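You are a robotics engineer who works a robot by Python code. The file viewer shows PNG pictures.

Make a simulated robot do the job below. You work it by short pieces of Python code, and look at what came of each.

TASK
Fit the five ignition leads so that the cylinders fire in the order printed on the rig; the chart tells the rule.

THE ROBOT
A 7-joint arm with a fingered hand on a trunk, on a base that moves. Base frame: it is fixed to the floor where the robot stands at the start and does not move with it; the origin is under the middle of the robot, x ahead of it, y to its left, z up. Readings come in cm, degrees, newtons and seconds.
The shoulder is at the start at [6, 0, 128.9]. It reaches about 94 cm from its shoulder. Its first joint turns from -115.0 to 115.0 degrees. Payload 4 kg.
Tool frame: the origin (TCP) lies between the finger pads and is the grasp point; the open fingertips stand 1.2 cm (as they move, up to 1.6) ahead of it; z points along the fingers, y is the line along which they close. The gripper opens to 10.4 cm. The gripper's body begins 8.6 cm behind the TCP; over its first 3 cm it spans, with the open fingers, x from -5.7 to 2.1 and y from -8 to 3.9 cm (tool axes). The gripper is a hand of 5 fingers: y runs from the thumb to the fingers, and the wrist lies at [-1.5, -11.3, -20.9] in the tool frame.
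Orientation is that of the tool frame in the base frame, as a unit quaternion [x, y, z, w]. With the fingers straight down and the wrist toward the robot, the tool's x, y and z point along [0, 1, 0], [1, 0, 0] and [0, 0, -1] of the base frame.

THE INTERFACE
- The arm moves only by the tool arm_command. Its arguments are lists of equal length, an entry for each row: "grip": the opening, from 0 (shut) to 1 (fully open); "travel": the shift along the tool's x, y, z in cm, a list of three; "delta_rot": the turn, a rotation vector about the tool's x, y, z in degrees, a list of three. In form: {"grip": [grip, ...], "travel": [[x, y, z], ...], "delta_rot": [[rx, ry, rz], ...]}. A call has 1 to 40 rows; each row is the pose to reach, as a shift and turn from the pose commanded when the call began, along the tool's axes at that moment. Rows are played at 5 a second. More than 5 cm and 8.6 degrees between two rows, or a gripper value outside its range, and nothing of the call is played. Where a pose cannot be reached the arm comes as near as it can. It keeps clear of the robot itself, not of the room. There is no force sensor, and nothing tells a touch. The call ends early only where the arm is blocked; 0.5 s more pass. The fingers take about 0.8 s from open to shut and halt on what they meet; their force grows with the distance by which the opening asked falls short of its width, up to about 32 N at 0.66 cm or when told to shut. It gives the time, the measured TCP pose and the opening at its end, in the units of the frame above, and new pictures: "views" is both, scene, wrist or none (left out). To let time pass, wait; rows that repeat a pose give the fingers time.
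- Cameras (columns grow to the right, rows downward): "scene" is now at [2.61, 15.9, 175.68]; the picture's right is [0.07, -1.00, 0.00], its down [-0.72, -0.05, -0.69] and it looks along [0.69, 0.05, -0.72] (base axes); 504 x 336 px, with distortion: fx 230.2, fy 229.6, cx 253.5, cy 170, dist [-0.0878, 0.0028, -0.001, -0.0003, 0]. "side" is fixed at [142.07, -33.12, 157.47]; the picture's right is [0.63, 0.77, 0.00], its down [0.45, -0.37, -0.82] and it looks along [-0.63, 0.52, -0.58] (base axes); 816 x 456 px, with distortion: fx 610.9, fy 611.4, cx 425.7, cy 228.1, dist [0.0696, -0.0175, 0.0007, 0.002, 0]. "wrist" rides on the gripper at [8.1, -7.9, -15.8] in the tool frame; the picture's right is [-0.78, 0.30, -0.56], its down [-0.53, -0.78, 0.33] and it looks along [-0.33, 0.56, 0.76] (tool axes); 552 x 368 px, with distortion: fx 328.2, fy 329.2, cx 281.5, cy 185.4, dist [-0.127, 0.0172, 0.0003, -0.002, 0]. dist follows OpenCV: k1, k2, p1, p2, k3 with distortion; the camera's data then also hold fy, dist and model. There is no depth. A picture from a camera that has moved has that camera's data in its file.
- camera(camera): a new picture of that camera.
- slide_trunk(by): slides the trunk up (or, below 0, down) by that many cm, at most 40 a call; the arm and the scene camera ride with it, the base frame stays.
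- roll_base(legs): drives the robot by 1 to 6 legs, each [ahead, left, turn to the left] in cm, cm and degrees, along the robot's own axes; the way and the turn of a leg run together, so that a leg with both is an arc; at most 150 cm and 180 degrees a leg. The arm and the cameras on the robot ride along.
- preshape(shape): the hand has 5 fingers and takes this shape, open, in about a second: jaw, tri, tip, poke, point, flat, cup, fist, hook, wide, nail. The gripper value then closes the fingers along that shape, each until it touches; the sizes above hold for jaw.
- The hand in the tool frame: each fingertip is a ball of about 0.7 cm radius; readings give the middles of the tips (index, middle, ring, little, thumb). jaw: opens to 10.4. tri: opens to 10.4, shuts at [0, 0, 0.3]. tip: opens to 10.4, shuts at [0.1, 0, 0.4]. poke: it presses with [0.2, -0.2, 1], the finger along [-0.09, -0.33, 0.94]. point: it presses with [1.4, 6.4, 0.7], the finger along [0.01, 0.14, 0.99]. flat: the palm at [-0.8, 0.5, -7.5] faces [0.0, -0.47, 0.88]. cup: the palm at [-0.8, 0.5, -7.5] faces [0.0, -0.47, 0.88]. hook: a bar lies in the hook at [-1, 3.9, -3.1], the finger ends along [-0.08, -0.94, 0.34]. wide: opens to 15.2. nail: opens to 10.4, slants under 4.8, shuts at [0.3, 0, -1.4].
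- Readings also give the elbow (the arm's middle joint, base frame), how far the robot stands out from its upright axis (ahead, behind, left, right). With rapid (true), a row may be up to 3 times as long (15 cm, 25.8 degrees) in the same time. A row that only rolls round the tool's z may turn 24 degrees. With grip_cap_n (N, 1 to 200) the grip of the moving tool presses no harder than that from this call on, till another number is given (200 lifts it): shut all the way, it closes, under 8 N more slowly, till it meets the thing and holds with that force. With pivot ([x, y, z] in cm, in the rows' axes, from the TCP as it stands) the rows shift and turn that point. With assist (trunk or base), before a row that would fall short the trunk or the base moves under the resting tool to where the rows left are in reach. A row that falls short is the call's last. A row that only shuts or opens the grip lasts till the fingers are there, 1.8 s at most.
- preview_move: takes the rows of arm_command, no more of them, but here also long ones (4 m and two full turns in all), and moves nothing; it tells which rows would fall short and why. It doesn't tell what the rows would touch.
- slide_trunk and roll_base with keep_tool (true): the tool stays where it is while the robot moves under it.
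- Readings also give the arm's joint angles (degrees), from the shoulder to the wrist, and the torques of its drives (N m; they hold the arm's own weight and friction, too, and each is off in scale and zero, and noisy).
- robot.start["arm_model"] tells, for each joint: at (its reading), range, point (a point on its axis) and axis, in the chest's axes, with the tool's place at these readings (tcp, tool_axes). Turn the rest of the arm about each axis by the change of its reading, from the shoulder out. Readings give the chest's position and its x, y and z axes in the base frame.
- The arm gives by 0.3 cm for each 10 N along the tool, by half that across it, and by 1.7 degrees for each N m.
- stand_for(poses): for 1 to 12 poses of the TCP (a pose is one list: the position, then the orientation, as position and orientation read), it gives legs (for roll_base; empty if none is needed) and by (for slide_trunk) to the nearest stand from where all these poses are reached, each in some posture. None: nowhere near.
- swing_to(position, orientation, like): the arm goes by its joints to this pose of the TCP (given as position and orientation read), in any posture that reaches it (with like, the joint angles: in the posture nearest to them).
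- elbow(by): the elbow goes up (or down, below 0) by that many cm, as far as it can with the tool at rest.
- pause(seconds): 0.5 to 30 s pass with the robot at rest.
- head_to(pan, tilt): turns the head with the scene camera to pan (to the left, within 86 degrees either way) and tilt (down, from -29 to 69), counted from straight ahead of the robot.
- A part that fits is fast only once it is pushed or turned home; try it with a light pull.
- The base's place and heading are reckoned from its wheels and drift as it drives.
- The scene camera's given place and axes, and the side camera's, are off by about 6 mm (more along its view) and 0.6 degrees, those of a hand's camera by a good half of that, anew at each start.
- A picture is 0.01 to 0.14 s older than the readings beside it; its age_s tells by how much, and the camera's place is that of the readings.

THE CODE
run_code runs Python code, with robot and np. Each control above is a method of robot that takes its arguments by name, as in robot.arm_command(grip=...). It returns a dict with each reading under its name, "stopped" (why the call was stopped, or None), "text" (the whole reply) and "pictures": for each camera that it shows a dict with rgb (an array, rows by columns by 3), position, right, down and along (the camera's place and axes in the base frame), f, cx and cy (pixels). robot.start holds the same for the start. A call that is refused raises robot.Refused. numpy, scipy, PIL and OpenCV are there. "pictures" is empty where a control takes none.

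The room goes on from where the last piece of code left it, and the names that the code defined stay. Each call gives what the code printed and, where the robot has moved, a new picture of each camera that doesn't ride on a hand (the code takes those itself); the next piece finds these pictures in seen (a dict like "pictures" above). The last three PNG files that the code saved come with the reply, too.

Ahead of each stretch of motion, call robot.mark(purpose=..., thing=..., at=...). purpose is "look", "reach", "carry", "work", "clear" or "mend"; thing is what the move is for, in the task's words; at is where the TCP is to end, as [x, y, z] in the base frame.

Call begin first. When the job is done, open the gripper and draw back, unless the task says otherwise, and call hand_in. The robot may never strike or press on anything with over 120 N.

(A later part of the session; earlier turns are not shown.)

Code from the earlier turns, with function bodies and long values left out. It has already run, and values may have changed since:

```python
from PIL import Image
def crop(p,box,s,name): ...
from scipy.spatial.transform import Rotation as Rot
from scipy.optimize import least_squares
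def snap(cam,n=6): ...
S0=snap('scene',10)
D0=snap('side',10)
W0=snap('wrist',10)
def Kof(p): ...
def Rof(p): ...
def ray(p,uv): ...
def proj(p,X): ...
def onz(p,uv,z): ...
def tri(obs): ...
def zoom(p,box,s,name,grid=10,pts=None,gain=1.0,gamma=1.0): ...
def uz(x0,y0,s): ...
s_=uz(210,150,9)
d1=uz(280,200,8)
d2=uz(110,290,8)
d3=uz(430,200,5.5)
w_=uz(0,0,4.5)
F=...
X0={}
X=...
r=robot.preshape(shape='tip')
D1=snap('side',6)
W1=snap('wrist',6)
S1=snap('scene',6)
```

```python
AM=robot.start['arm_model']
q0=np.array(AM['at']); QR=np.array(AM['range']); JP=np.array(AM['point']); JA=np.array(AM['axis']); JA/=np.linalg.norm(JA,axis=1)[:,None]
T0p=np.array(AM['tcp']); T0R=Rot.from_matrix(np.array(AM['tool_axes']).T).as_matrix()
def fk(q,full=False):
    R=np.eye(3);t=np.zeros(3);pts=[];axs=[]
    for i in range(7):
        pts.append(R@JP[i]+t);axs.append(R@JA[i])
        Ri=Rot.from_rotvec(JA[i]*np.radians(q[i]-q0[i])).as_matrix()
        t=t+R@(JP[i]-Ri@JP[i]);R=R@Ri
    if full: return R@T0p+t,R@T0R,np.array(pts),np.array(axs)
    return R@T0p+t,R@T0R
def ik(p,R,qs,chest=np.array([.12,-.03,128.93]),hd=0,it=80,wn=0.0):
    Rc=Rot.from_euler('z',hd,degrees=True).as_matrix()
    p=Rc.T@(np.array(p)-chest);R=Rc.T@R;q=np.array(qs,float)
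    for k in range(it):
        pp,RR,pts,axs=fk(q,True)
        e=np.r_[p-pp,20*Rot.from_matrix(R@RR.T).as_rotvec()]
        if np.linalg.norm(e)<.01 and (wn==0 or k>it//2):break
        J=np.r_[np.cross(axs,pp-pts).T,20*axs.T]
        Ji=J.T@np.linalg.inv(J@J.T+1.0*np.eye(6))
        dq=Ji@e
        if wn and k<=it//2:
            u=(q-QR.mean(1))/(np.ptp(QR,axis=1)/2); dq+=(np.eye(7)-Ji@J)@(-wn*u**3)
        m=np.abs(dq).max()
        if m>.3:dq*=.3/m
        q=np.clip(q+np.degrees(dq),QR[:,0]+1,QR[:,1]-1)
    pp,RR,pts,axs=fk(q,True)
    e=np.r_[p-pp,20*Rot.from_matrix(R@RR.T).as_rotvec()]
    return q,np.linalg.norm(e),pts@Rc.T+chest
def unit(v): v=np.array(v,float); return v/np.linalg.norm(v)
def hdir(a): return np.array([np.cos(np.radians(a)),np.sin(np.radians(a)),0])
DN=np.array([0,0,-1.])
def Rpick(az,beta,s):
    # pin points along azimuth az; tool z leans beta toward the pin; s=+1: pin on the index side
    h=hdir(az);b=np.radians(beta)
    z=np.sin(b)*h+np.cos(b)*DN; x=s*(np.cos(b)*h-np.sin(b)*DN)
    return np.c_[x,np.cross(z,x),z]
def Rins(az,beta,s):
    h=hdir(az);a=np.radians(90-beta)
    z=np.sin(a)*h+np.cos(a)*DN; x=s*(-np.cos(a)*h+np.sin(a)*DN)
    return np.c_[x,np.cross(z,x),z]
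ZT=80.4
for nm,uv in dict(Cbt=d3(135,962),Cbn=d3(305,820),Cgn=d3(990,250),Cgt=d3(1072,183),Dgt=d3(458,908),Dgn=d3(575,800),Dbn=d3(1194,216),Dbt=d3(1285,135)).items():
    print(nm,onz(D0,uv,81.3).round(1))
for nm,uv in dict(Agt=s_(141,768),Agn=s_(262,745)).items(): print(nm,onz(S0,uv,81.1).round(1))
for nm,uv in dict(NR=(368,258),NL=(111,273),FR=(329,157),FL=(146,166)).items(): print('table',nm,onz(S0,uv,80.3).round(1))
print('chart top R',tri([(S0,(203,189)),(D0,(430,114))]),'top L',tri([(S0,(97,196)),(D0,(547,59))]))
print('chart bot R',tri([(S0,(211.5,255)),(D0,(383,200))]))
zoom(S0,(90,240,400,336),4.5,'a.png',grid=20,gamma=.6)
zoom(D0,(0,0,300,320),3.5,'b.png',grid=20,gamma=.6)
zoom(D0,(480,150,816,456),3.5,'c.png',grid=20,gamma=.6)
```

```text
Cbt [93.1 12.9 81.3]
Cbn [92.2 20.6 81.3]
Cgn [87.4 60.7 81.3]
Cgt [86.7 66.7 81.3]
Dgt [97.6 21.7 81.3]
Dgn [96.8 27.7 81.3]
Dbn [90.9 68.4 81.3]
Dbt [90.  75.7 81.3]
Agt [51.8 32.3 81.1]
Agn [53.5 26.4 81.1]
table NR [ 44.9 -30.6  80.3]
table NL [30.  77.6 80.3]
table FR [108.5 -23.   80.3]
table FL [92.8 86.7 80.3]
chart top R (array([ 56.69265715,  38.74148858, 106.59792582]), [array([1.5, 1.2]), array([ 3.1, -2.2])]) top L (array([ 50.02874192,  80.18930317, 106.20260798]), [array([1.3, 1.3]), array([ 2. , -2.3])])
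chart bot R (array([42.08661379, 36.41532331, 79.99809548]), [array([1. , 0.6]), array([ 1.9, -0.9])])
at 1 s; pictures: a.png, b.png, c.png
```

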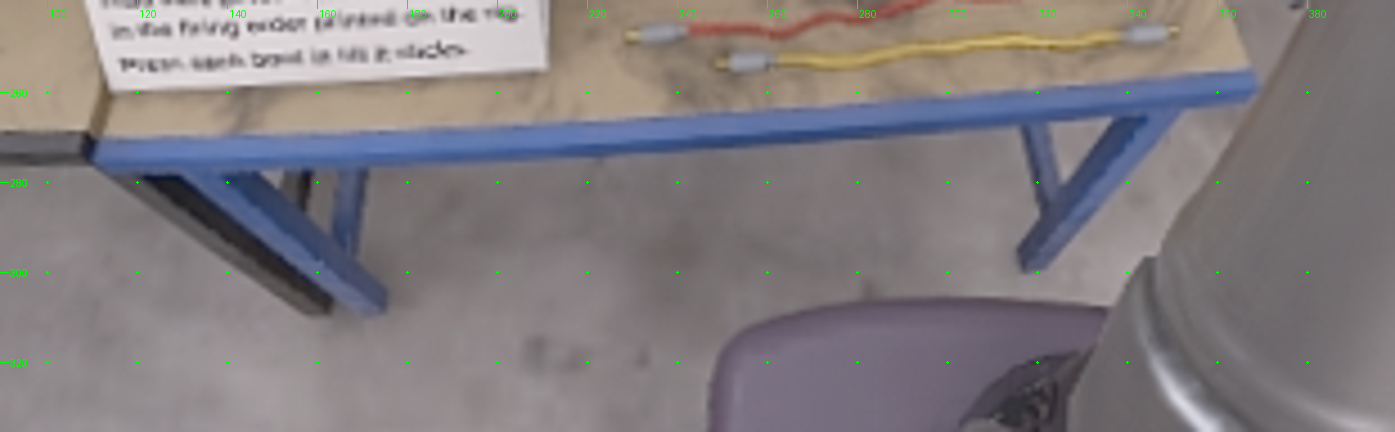

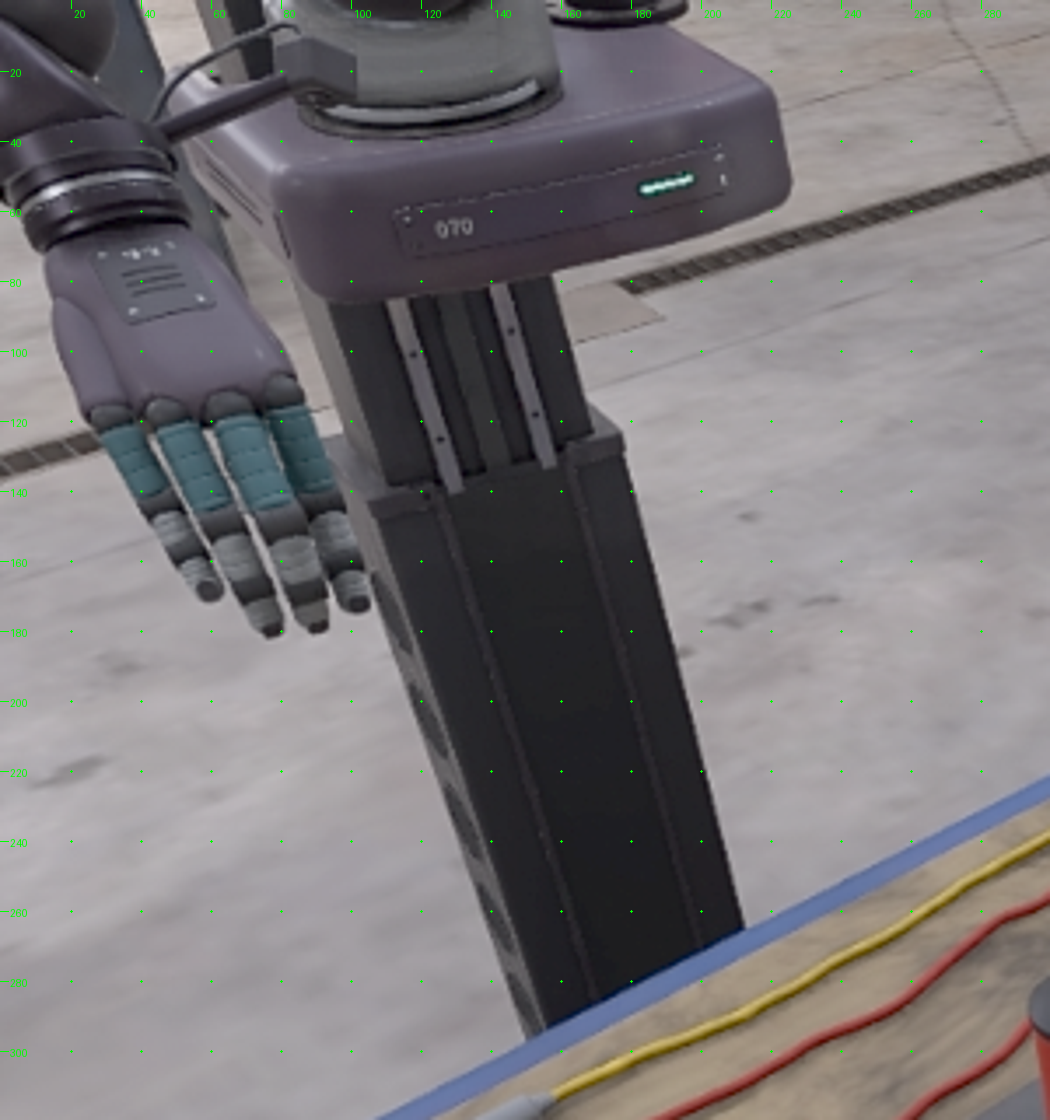

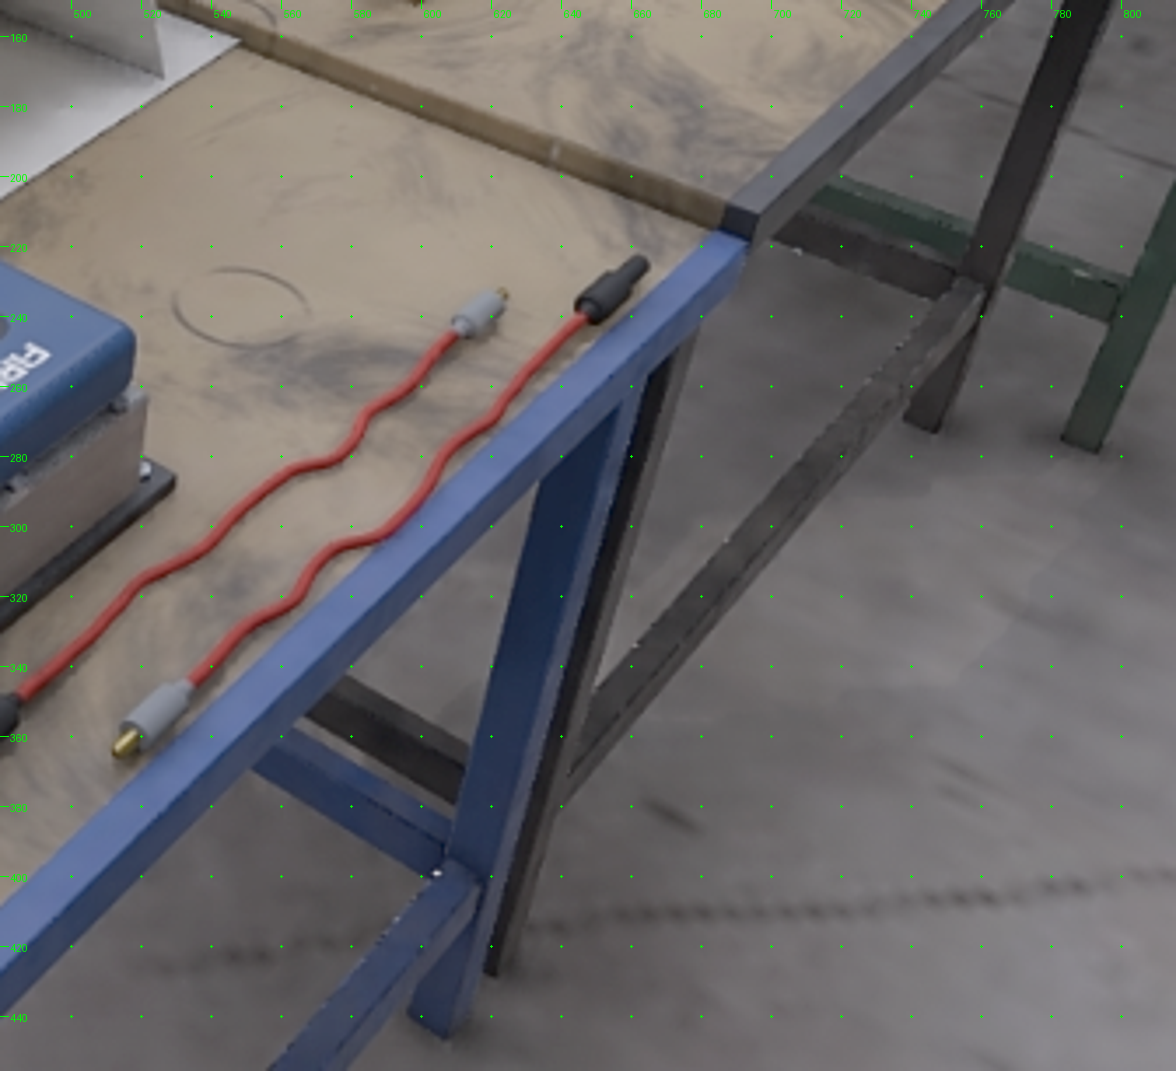

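```python
from scipy.interpolate import CubicSpline, PchipInterpolator
from scipy.spatial.transform import RotationSpline, Slerp
last=r
def pose(rd=None):
    rd=rd or last
    return np.array(rd['position'],float),Rot.from_quat(rd['orientation']).as_matrix()
def path(p0,R0,wps,v=3.5,w=7.0,nmin=2,ease=True):
    Ps=[np.array(p0,float)]+[np.array(a[0],float) for a in wps]; Rs=[R0]+[a[1] for a in wps]
    d=[max(np.linalg.norm(Ps[i+1]-Ps[i])/v,np.degrees(Rot.from_matrix(Rs[i+1]@Rs[i].T).magnitude())/w,1e-3) for i in range(len(wps))]
    s=np.r_[0,np.cumsum(d)]
    fp=PchipInterpolator(s,np.array(Ps)) if len(Ps)>2 else (lambda u:Ps[0]+np.outer(u/s[-1],Ps[1]-Ps[0]))
    fr=Slerp(s,Rot.from_matrix(np.array(Rs)))
    n=max(nmin,int(np.ceil(s[-1]))+(2 if ease and s[-1]>2 else 0))
    while True:
        wt=np.ones(n)
        if ease and n>=5: wt[0]=wt[-1]=.35; wt[1]=wt[-2]=.75
        u=np.clip(np.cumsum(wt)/wt.sum()*s[-1],0,s[-1])
        pp=np.vstack([Ps[0],fp(u)]); rr=fr(np.r_[0,u])
        if np.linalg.norm(np.diff(pp,axis=0),axis=1).max()<4.8 and np.degrees((rr[1:]*rr[:-1].inv()).magnitude()).max()<8.3: break
        n+=1
    return pp[1:],rr[1:].as_matrix()
def rows(p0,R0,pp,RR,grip):
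    g=np.broadcast_to(grip,len(pp)) if np.ndim(grip)==0 or len(grip)==len(pp) else np.interp(np.linspace(0,1,len(pp)+1)[1:],np.linspace(0,1,len(grip)),grip)
    return dict(grip=[float(x) for x in g],travel=[[float(x) for x in R0.T@(p-p0)] for p in pp],
      delta_rot=[[float(x) for x in np.degrees(Rot.from_matrix(R0.T@R).as_rotvec())] for R in RR])
LOG=[]
def show(r):
    print('t',r['t'],'pos',r['position'],'w',r['gripper_width'],'stopped',r['stopped'],'\n q',r['joint angles'],'tq',r['joint torques'],'\n tips',r['fingertips'][0],r['fingertips'][4],'elbow',r['elbow'],'chest',r['chest position'])
cmd=None
def go(wps,grip,v=3.5,w=7.0,nmin=2,frm=None,pre=False,hold=0,**kw):
    global last,cmd
    p0,R0=frm if frm is not None else pose()
    pp,RR=path(p0,R0,wps,v,w,nmin)
    a=rows(p0,R0,pp,RR,grip)
    for k in a: a[k]+= [a[k][-1]]*hold
    if pre:
        print(len(pp),'rows:',robot.preview_move(**a)['text']); return pp,RR
    r=robot.arm_command(**a,**kw); last=r; cmd=(pp[-1],RR[-1]); LOG.append(r); show(r)
    p,R=pose(); print(' err',(p-pp[-1]).round(2),np.degrees(Rot.from_matrix(R@RR[-1].T).as_rotvec()).round(2))
    return r
def simpath(q,p0,R0,wps,chest=None,hd=0,wn=0.0):
    pp,RR=path(p0,R0,wps); out=[]
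    chest=np.array(last['chest position']) if chest is None else np.array(chest)
    for p,R in zip(pp,RR):
        q,e,pts=ik(p,R,q,chest,hd,it=20,wn=wn); out.append((q,e,pts))
    print('q',q.round(0),'maxerr',round(max(o[1] for o in out),2),'elbow',pts[3].round(0),'wrist',pts[5].round(0))
    return q
p,R=pose(); q=np.array(last['joint angles'])
G=(np.array([52.7,29.5,81.3]),Rpick(105,35,1))
q1=simpath(q,p,R,[G],wn=.1)
for az in (-60,-40,-20,0,20):
    print(az,end=' ');simpath(q1,*G,[(np.array([69.3,20.7,96]),Rins(az,35,1))],wn=.1)
print(robot.preview_move(**rows(p,R,[G[0]],[G[1]],.4))['text'])
```

```text
q [ -6.  87.  16.  84. -40. -32.  41.] maxerr 0.0 elbow [ 41.   4. 131.] wrist [45. 14. 98.]
-60 q [-66.  97. -65.  70.   6.  11.  20.] maxerr 0.0 elbow [ 20.  32. 125.] wrist [ 51.  29. 109.]
-40 q [-59.  86. -49.  82.  20. -20. -21.] maxerr 0.0 elbow [ 24.  30. 132.] wrist [ 50.  22. 109.]
-20 q [-41.  75. -29.  87.  -7. -41. -33.] maxerr 0.0 elbow [ 32.  22. 138.] wrist [ 50.  16. 109.]
0 q [-22.  72. -15.  84. -40. -49. -37.] maxerr 0.0 elbow [ 37.  12. 140.] wrist [ 53.   9. 109.]
20 q [-10.  74.  -7.  75. -73. -55. -30.] maxerr 0.0 elbow [ 39.   6. 139.] wrist [ 58.   4. 109.]
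every row is in reach
fingertips at the last pose, as now bent (base frame): [[58.2, 31.3, 81.2], [53.0, 26.4, 84.3], [53.1, 24.6, 84.1], [53.3, 23.4, 83.9], [46.9, 28.2, 81.2]]
at 1 s; pictures: scene, side
```

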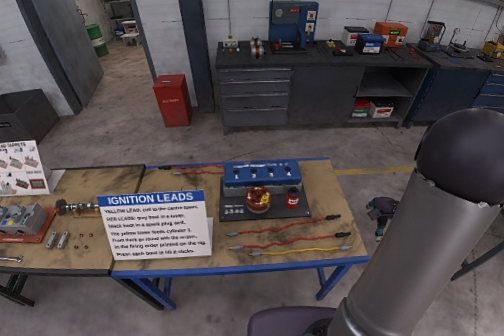

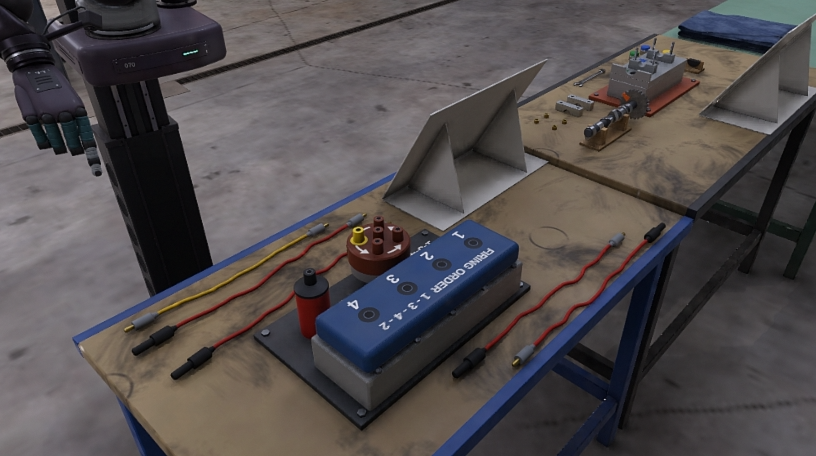

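```python
pw=W1; p,R=pose()
CAMp=R.T@(pw['position']-p); CAMR=Rof(pw)@R
print(CAMp,CAMR.round(4))
def wcam(p,R):
    M=CAMR@R.T
    return dict(position=p+R@CAMp,right=M[0],down=M[1],along=M[2],f=pw['f'],fy=pw['fy'],cx=pw['cx'],cy=pw['cy'],dist=pw['dist'])
for pp_,RR_ in [((48,0,104),Rpick(96,15,1)),((49,5,102),Rpick(98,20,1)),((50,10,99),Rpick(100,25,1)),((52.5,28.5,86),Rpick(105,35,1))]:
    c=wcam(np.array(pp_,float),RR_); print(pp_,c['position'].round(0),{k:proj(c,X0[k]).round(0).tolist() for k in ['w1','w4','coil','tC','boltNL','boltNR','Bgtip','Ytip_l']})
```

```text
[  8.37        -7.82466468 -15.77792834] [[-0.7768  0.2937 -0.557 ]
 [-0.5334 -0.7771  0.3341]
 [-0.3347  0.5566  0.7603]]
(48, 0, 104) [ 40.   3. 121.] {'w1': [165.0, -18.0], 'w4': [324.0, 55.0], 'coil': [312.0, 115.0], 'tC': [183.0, 60.0], 'boltNL': [47.0, 95.0], 'boltNR': [311.0, 213.0], 'Bgtip': [-8.0, 195.0], 'Ytip_l': [40.0, 248.0]}
(49, 5, 102) [ 41.   6. 120.] {'w1': [206.0, 2.0], 'w4': [371.0, 71.0], 'coil': [365.0, 136.0], 'tC': [230.0, 83.0], 'boltNL': [90.0, 121.0], 'boltNR': [362.0, 236.0], 'Bgtip': [38.0, 225.0], 'Ytip_l': [87.0, 280.0]}
(50, 10, 99) [ 42.  10. 117.] {'w1': [247.0, 12.0], 'w4': [426.0, 78.0], 'coil': [429.0, 148.0], 'tC': [280.0, 95.0], 'boltNL': [130.0, 140.0], 'boltNR': [423.0, 258.0], 'Bgtip': [78.0, 251.0], 'Ytip_l': [130.0, 311.0]}
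(52.5, 28.5, 86) [ 46.  24. 104.] {'w1': [431.0, -29.0], 'w4': [710.0, 55.0], 'coil': [955.0, 160.0], 'tC': [567.0, 80.0], 'boltNL': [270.0, 165.0], 'boltNR': [758.0, 347.0], 'Bgtip': [210.0, 358.0], 'Ytip_l': [315.0, 474.0]}
at 1 s; pictures: none, as the robot has not moved
```

```python
robot.mark(purpose='reach',thing='grey boot of the first red lead',at=[52.7,29.5,81.3])
go([((49,6,102),Rpick(98,21,1))],[1,.6])
W2=snap('wrist',6); D2=snap('side',4); R2=last
zoom(W2,(0,0,552,368),2.6,'a.png',grid=20,gamma=.8)
zoom(W2,(170,0,400,160),6.5,'b.png',grid=10,gamma=.8)
```

```text
t 4.3 pos [49.07, 6.22, 102.07] w 6.28 stopped None 
 q [4.0, 42.3, -4.1, 122.0, -57.7, -33.5, 54.8] tq [1.38, -11.48, 0.05, -1.78, 0.05, -0.69, -0.06] 
 tips [0.02, 3.79, 0.41] [-0.08, -3.86, 0.28] elbow [29.5, -1.53, 154.8] chest [0.27, 0.12, 128.95]
 err [0.07 0.22 0.07] [ 0.06  0.02 -0.08]
at 4 s; pictures: scene, side, a.png, b.png
```

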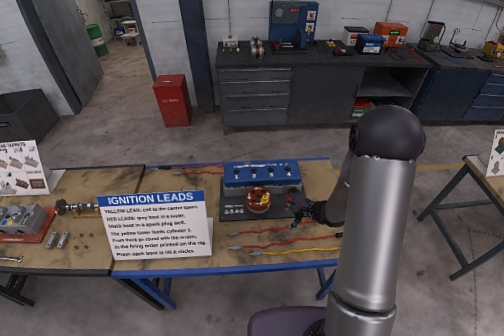

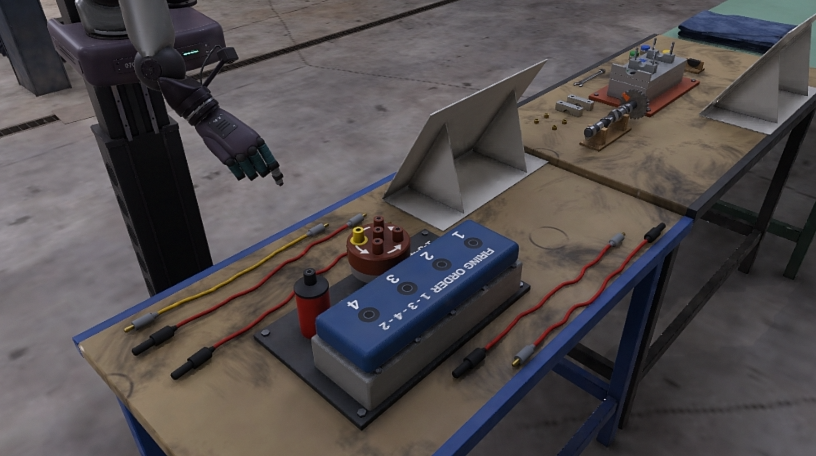

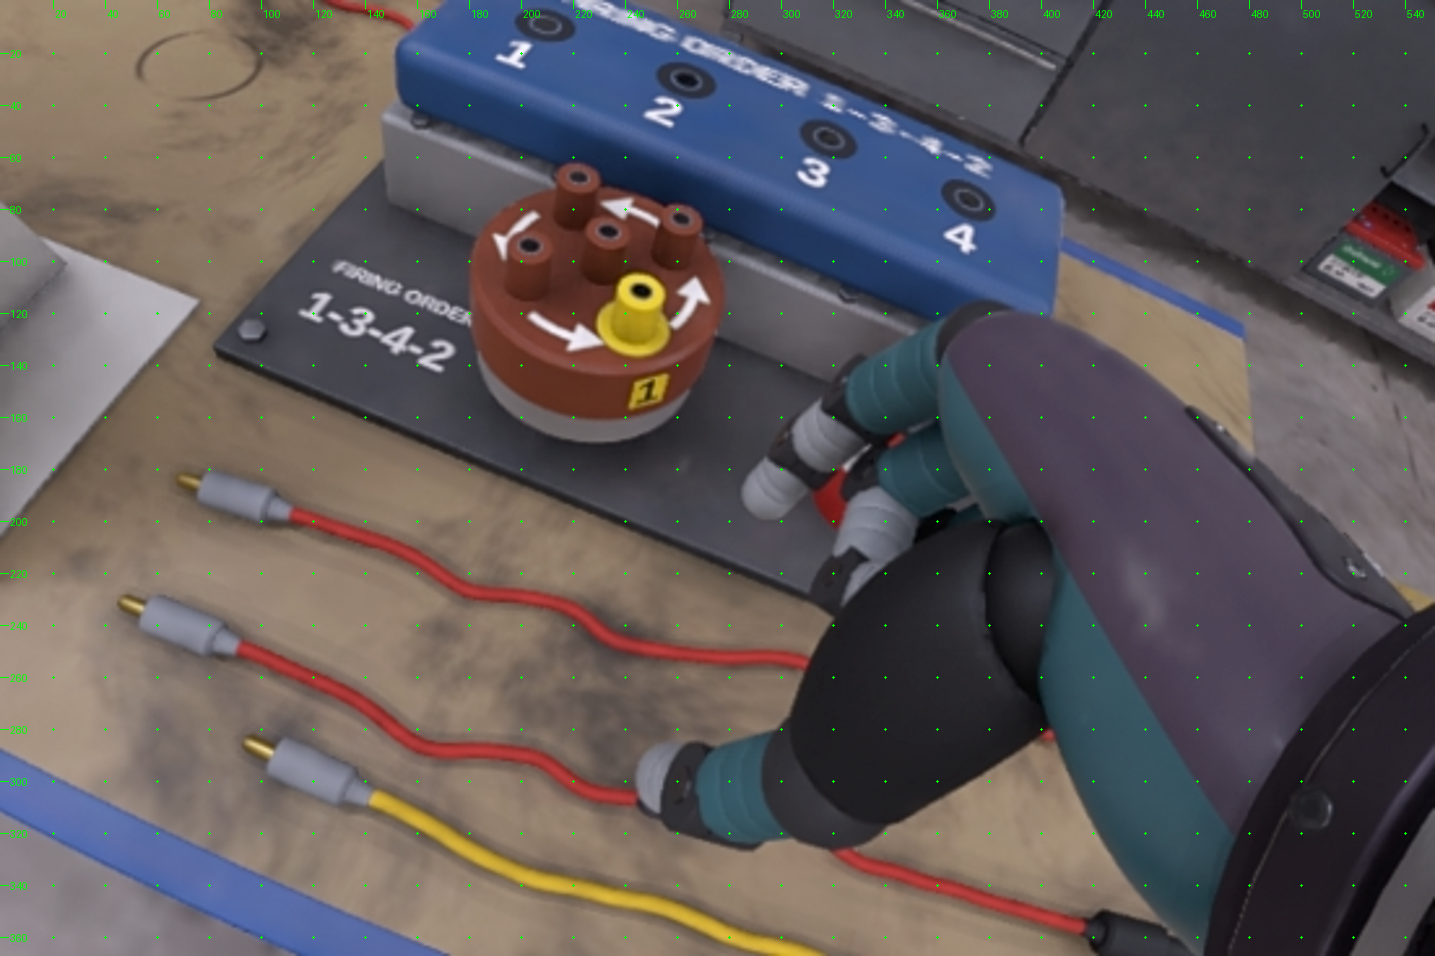

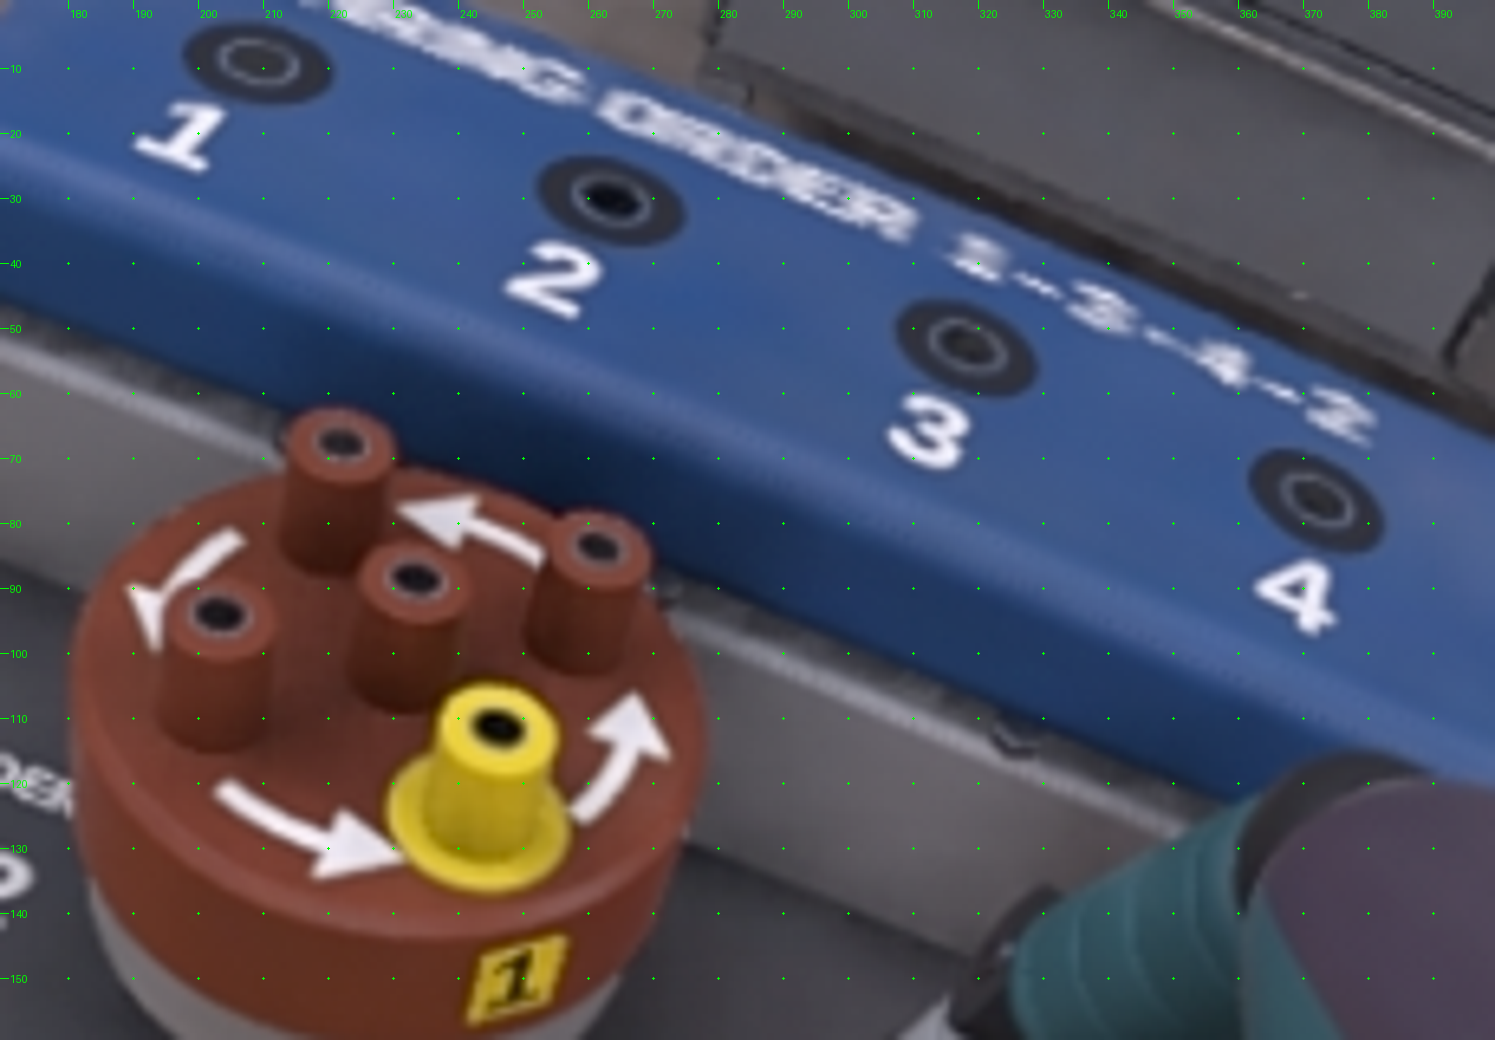

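```python
zoom(W2,(30,110,200,320),6,'a.png',grid=10,gamma=.8)
w2=uz(170,0,6.5)
for k,uv in dict(w1=(259,64),w2=(612,201),w3=(967,347),w4=(1316,500),t4=(341,443),t3=(598,548),tC=(415,579),t2=(219,614),tY=(498,728)).items():
    F.setdefault(k,[]).append((W2,w2(*uv)))
F['t3'].append((D0,d1(781,328))); F['t4'].append((D0,d1(942,232)))
zoom(D0,(330,380,400,440),10,'b.png',grid=10,gamma=.7)
```

```text
at 4 s; pictures: a.png, b.png
```

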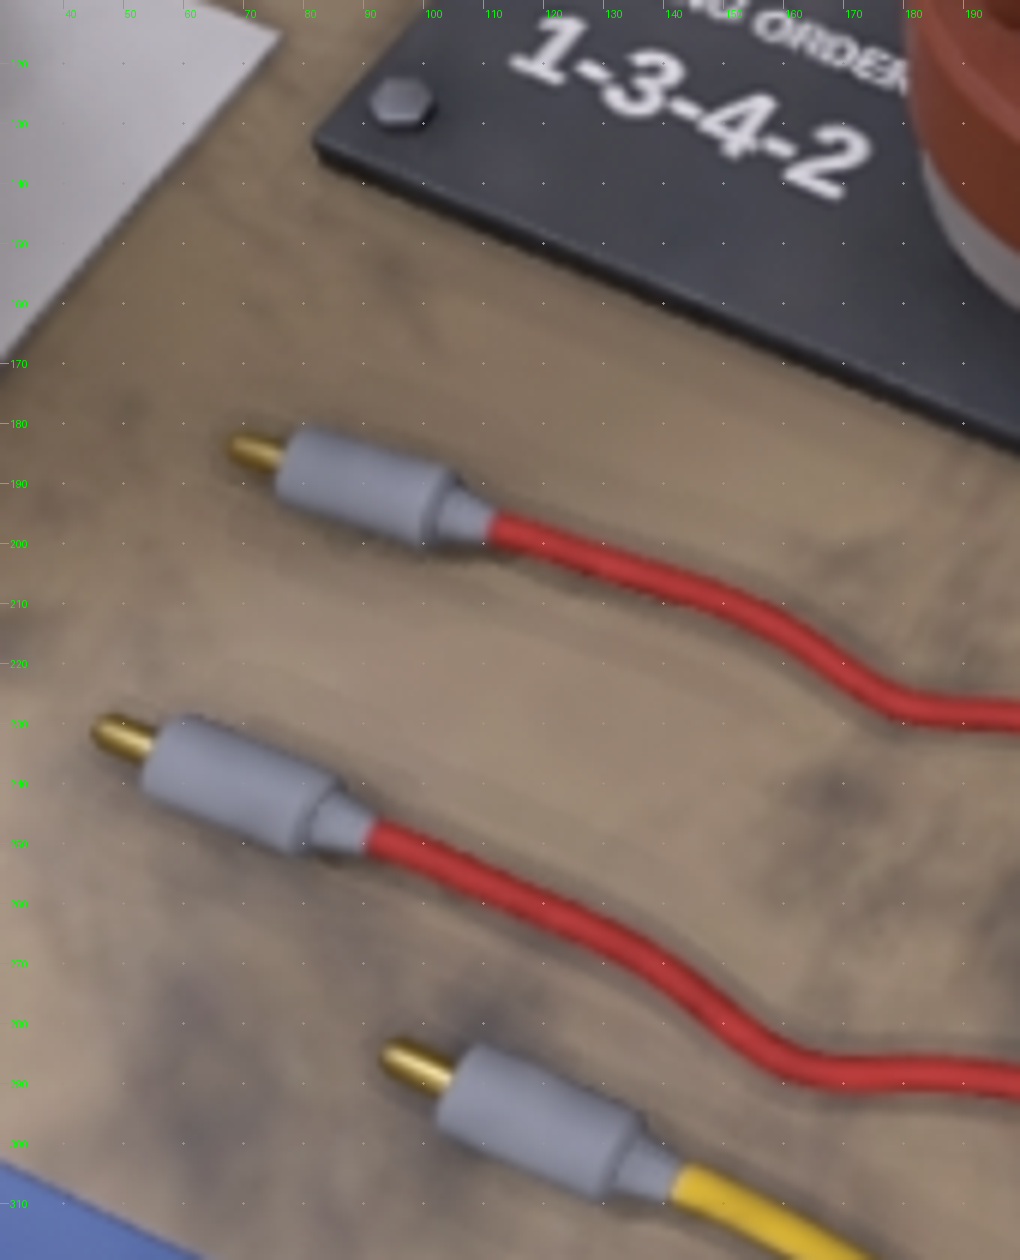

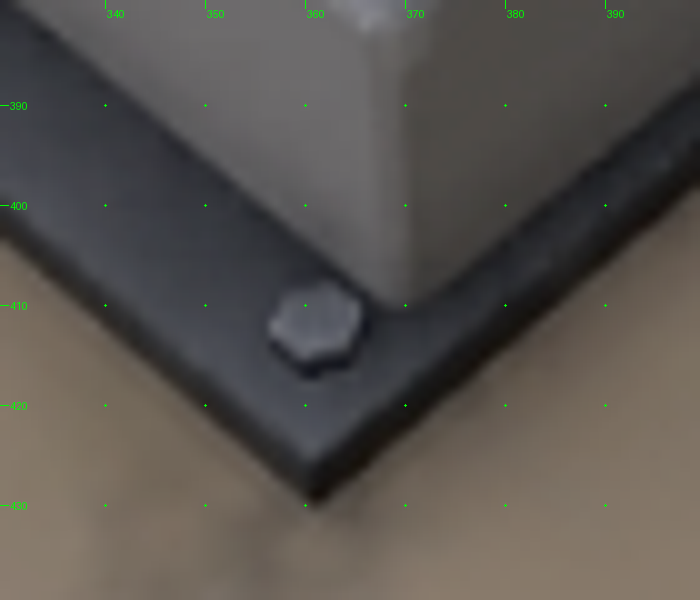

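```python
w2b=uz(30,110,6)
for k,uv in dict(boltNL=(401,99),Agtip=(227,443),Agneck=(492,526),Bgtip=(92,727),Bgneck=(371,835),Ytip_l=(381,1052),Yneck_l=(677,1180)).items():
    F.setdefault(k,[]).append((W2,w2b(*uv)))
F['Agtip'].append((S0,s_(141,768))); F['Agneck'].append((S0,s_(262,745)))
F['boltFR']=[(D0,uz(330,380,10)(316,320)),(W0,w_(901,90))]
def kind(p): return {504:'scene',816:'side',552:'wrist'}[p['rgb'].shape[1]] if 'rgb' in p else 'wrist'
CAL={'scene':np.zeros(6),'side':np.zeros(6),'wrist':np.zeros(6)}
def corr(p,cal=None,extra=None):
    c=(cal or CAL)[kind(p)].copy()
    if extra is not None: c=c+extra
    M=Rof(p); M2=Rot.from_rotvec(np.radians(c[3:])).as_matrix()@M
    q=dict(p); q.update(position=p['position']+M.T@c[:3],right=M2[0],down=M2[1],along=M2[2]); return q
SIG={'scene':np.array([.5,.5,.9,.5,.5,.5]),'side':np.array([.5,.5,.9,.5,.5,.5]),'wrist':np.array([.25,.25,.45,.3,.3,.3])}
TOOLOBS=[]
def ba(verbose=True):
    global CAL,X
    names=[k for k in F if len(F[k])>1]
    pics=[]
    for k in names:
        for p,uv in F[k]:
            if not any(p is a for a in pics): pics.append(p)
    wp=[p for p in pics if kind(p)=='wrist']
    x0=np.r_[CAL['scene'],CAL['side'],CAL['wrist'],np.zeros(6*len(wp)),np.concatenate([tri([(corr(p),uv) for p,uv in F[k]])[0] for k in names])]
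    grp=[(p,[i for i,k in enumerate(names) for a,uv in F[k] if a is p],np.array([uv for k in names for a,uv in F[k] if a is p])) for p in pics]
    def un(x):
        return {'scene':x[:6],'side':x[6:12],'wrist':x[12:18]},x[18:18+6*len(wp)].reshape(-1,6),x[18+6*len(wp):].reshape(-1,3)
    def res(x,det=False):
        cal,ex,XX=un(x); r=[cal[k]/SIG[k] for k in cal]+[(ex/np.array([.03,.03,.03,.05,.05,.05])).ravel()]
        for p,idx,uv in grp:
            e=next((ex[i] for i,a in enumerate(wp) if a is p),None)
            d=proj(corr(p,cal,e),XX[idx])-uv; r.append(d.ravel()/.35)
            if det: print(kind(p),'rms',np.sqrt((d**2).mean()).round(2),{names[i]:v.round(1).tolist() for i,v in zip(idx,d) if np.abs(v).max()>.7})
        for p,Xw,uv,sg in TOOLOBS: r.append((proj(corr(p,cal),Xw)-uv)/sg)
        Xd=dict(zip(names,XX))
        for g in (['w1','w2','w3','w4'],['tY','t2','t3','t4','tC'],['boltNR','boltNL','boltFR'],[k for k in names if k in('Agtip','Agneck','Bgtip','Bgneck','Ytip_l','Yneck_l','Ytip_r','Yneck_r')]):
            z=np.array([Xd[k][2] for k in g]); r.append((z-z.mean())/(.06 if 'Agtip' in g else .01))
        r.append((Xd['w1']-2*Xd['w2']+Xd['w3'])/.02); r.append((Xd['w2']-2*Xd['w3']+Xd['w4'])/.02)
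        r.append((Xd['tY']+Xd['t4']-2*Xd['tC'])/.02); r.append((Xd['t2']+Xd['t3']-2*Xd['tC'])/.02)
        a=Xd['t4']-Xd['tY'];b=Xd['t2']-Xd['t3']; r.append(np.array([-a[1]-b[0],a[0]-b[1]])/.02)
        return np.concatenate(r)
    s=least_squares(res,x0,loss='soft_l1',f_scale=2); CAL,ex,XX=un(s.x); X=dict(zip(names,XX))
    C=np.linalg.inv(s.jac.T@s.jac); sd=np.sqrt(np.diag(C)); 
    if verbose:
        res(s.x,True); print({k:v.round(2) for k,v in CAL.items()}); print('wrist sd',sd[12:18].round(2))
        for k,v,e in zip(names,XX,un(sd)[2]): print(k,v.round(2),e.round(2))
ba()
```

```text
scene rms 0.17 {}
side rms 0.18 {'Ytip_r': [0.7, 0.1]}
wrist rms 0.09 {}
wrist rms 0.16 {}
{'scene': array([ 0.23,  0.12,  1.11,  0.28, -0.09, -0.27]), 'side': array([ 0.36, -0.14, -0.35, -0.26, -0.11, -0.01]), 'wrist': array([ 0.06,  0.09, -0.24, -0.01, -0.09, -0.18])}
wrist sd [0.21 0.23 0.28 0.17 0.18 0.15]
w1 [79.7  29.63 92.87] [0.36 0.29 0.38]
w2 [80.84 21.27 92.87] [0.36 0.26 0.38]
w3 [81.97 12.91 92.87] [0.37 0.25 0.38]
w4 [83.1   4.55 92.87] [0.38 0.24 0.38]
coil [69.9   1.97 94.41] [0.33 0.23 0.38]
tY [64.52 15.28 93.92] [0.31 0.24 0.37]
tC [66.69 18.12 93.92] [0.31 0.24 0.37]
t2 [63.85 20.29 93.92] [0.31 0.25 0.37]
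boltNR [65.4  -5.57 82.09] [0.33 0.24 0.45]
boltNL [60.09 34.63 82.09] [0.31 0.32 0.45]
Ytip_r [ 49.05 -23.71  81.54] [0.31 0.28 0.48]
Yneck_r [ 48.22 -17.88  81.49] [0.3  0.26 0.48]
Btip [ 55.43 -24.33  81.64] [0.32 0.28 0.47]
Bneck [ 53.95 -16.7   81.68] [0.31 0.26 0.47]
Atip [ 64.73 -21.37  81.65] [0.34 0.27 0.46]
Aneck [ 62.81 -13.8   81.67] [0.33 0.25 0.46]
Ytip_l [43.35 20.85 81.48] [0.28 0.27 0.48]
Yneck_l [44.16 14.98 81.52] [0.28 0.25 0.48]
Bgtip [45.34 29.56 81.47] [0.29 0.31 0.48]
Bgneck [46.47 23.66 81.53] [0.29 0.28 0.48]
t4 [68.86 20.96 93.92] [0.32 0.25 0.37]
t3 [69.53 15.95 93.92] [0.32 0.24 0.37]
Agtip [51.44 31.78 81.5 ] [0.3  0.33 0.48]
Agneck [52.9  26.02 81.51] [0.3  0.29 0.48]
boltFR [89.98 -2.32 82.09] [0.4  0.26 0.45]
at 4 s; pictures: none, as the robot has not moved
```

```python
ax=unit(X['Agtip']-X['Agneck']); az=np.degrees(np.arctan2(ax[1],ax[0])); g=X['Agtip']-3.4*ax; print(g,az)
RG=Rpick(az,35,1)
go([(g+[0,-4,10],Rpick(az-1,32,1)),(g+[0,0,4.0],RG)],[.6,.36,.36])
W3=snap('wrist',6); D3=snap('side',6); R3=last
zoom(W3,(0,0,552,368),2.6,'a.png',grid=20,gamma=.8)
zoom(W3,(170,130,370,330),6,'b.png',grid=10,gamma=.8)
zoom(D3,(280,110,420,250),7,'c.png',grid=10,gamma=.7)
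```

```text
[52.2765502  28.48232692 81.50884748] 104.26029482033454
t 7.1 pos [52.2, 28.39, 85.44] w 3.81 stopped None 
 q [-13.3, 78.0, 5.8, 92.2, -39.0, -38.0, 51.3] tq [1.11, -15.34, 1.45, -1.54, -0.11, -0.65, -0.04] 
 tips [-0.02, 2.68, 0.4] [0.05, -2.71, 0.28] elbow [39.33, 7.86, 136.24] chest [0.12, 0.12, 128.77]
 err [-0.08 -0.09 -0.07] [-0.05 -0.16  0.01]
at 7 s; pictures: scene, side, a.png, b.png, c.png
```

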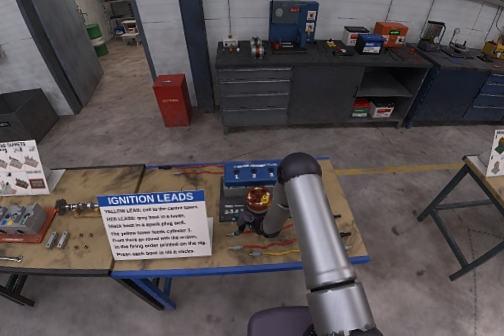

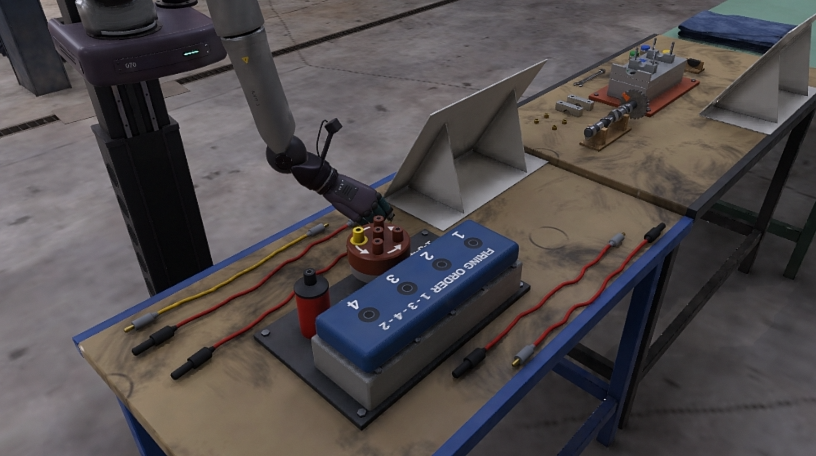

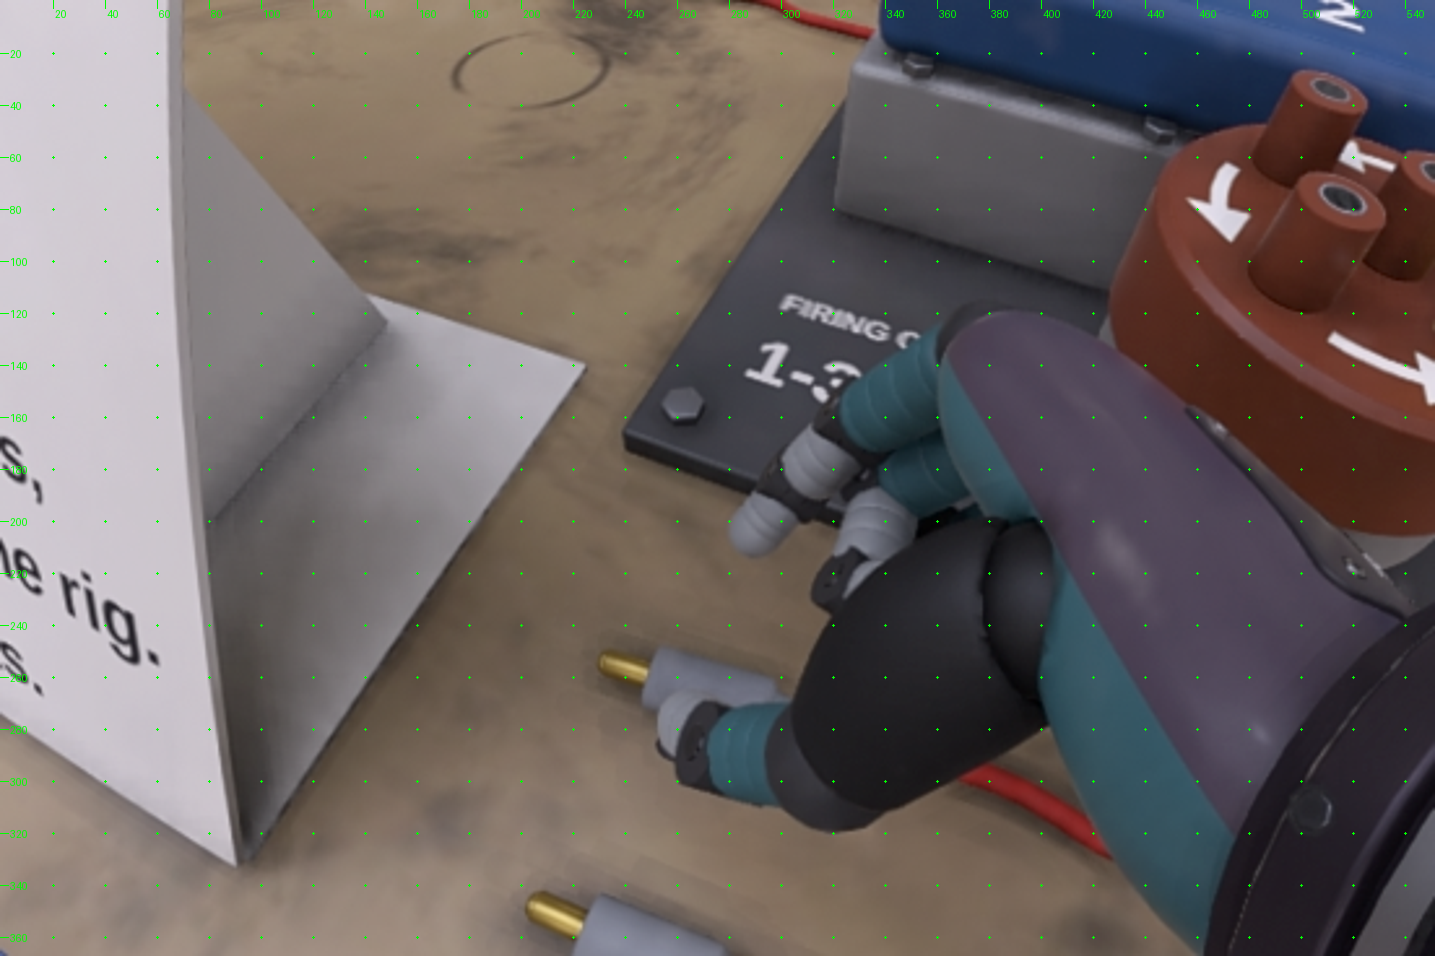

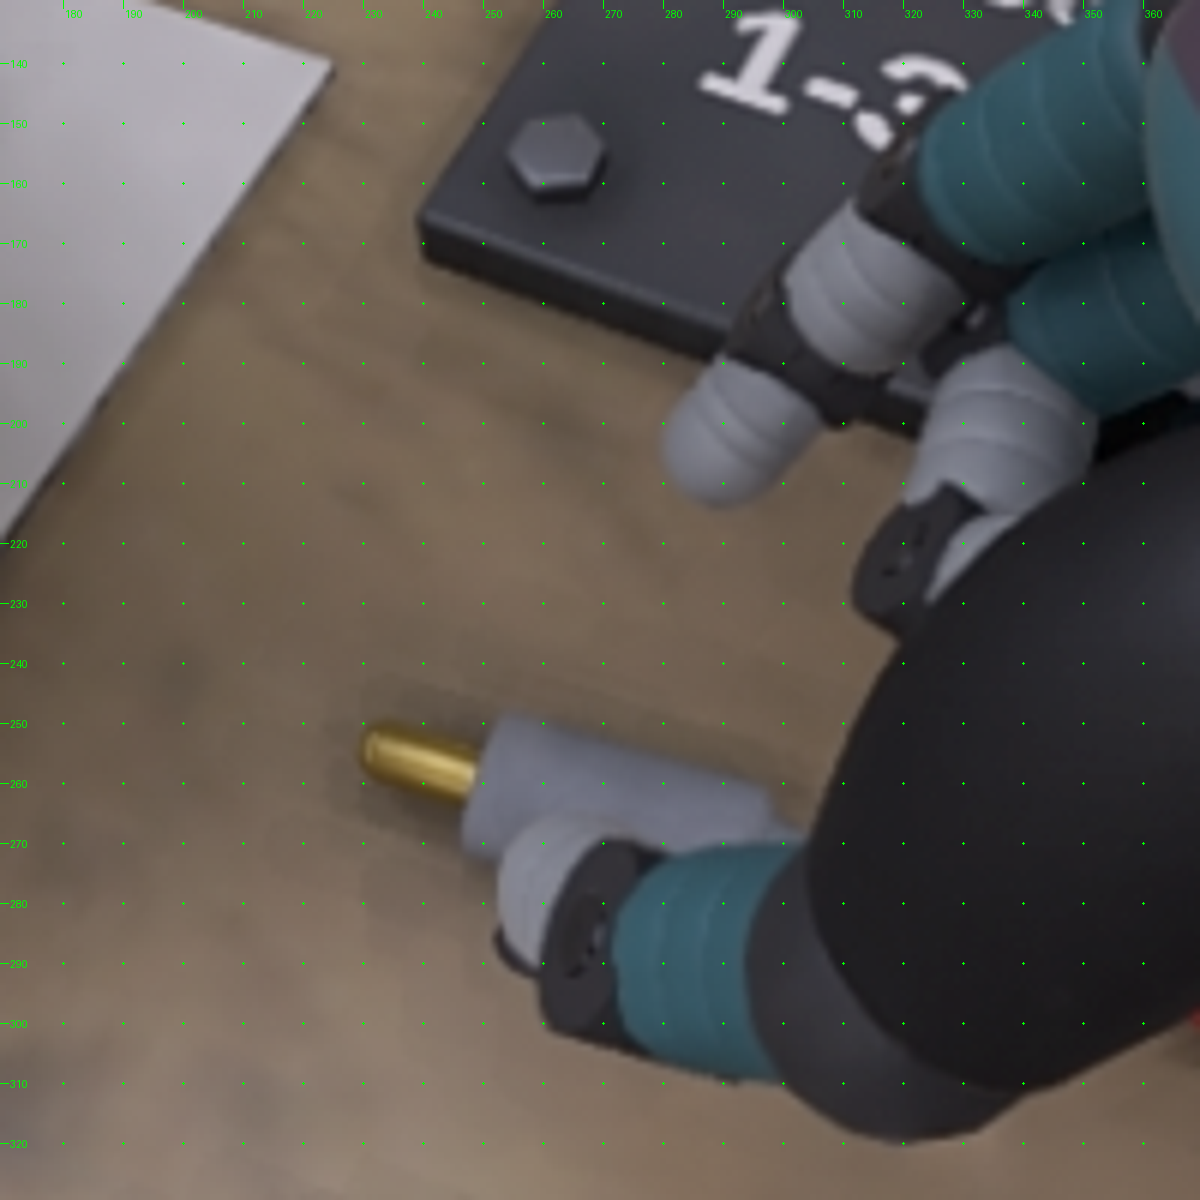

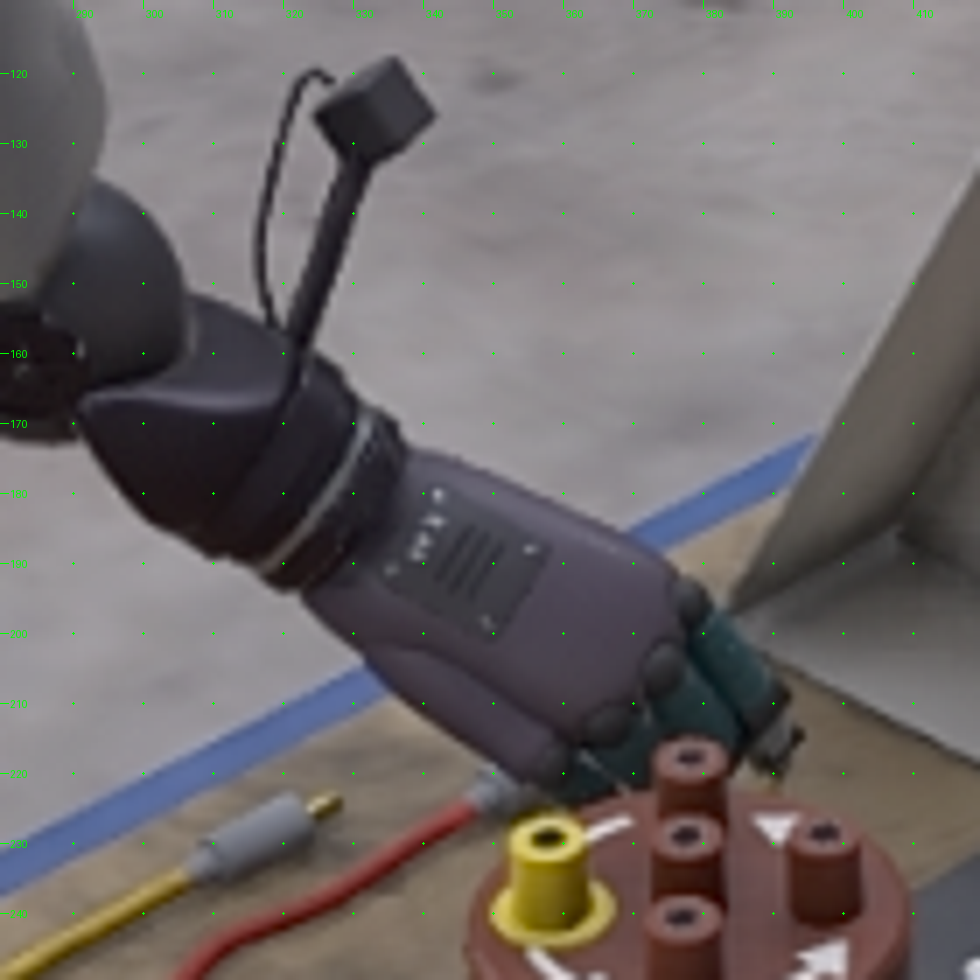

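```python
w3=uz(170,130,6)
F['boltNL'].append((W3,w3(556,153))); F['Agtip'].append((W3,w3(359,744)))
zoom(W3,(480,10,552,110),10,'a.png',gamma=.8)
zoom(W3,(190,330,260,368),10,'b.png',gamma=.8)
ims=[zoom(D1,(20,55,70,105),10,None,gamma=.6),zoom(D2,(205,110,255,160),10,None,gamma=.6),zoom(D3,(320,165,370,215),10,None,gamma=.6)]
Image.fromarray(np.hstack([np.array(i) for i in ims])).save('c.png')
for Wp,rd in((W1,r),(W2,R2),(W3,R3)):
    p,R=pose(rd); print(proj(corr(Wp),[p+R@np.array(t) for t in (rd['fingertips'][0],rd['fingertips'][4])]).round(1))
print(w3(722,450))
```

```text
[[300.9 172.6]
 [245.4 345.6]]
[[289.  193.7]
 [252.3 305. ]]
[[286.  210.1]
 [258.5 288.2]]
[289.83333333 204.5       ]
at 7 s; pictures: a.png, b.png, c.png
```

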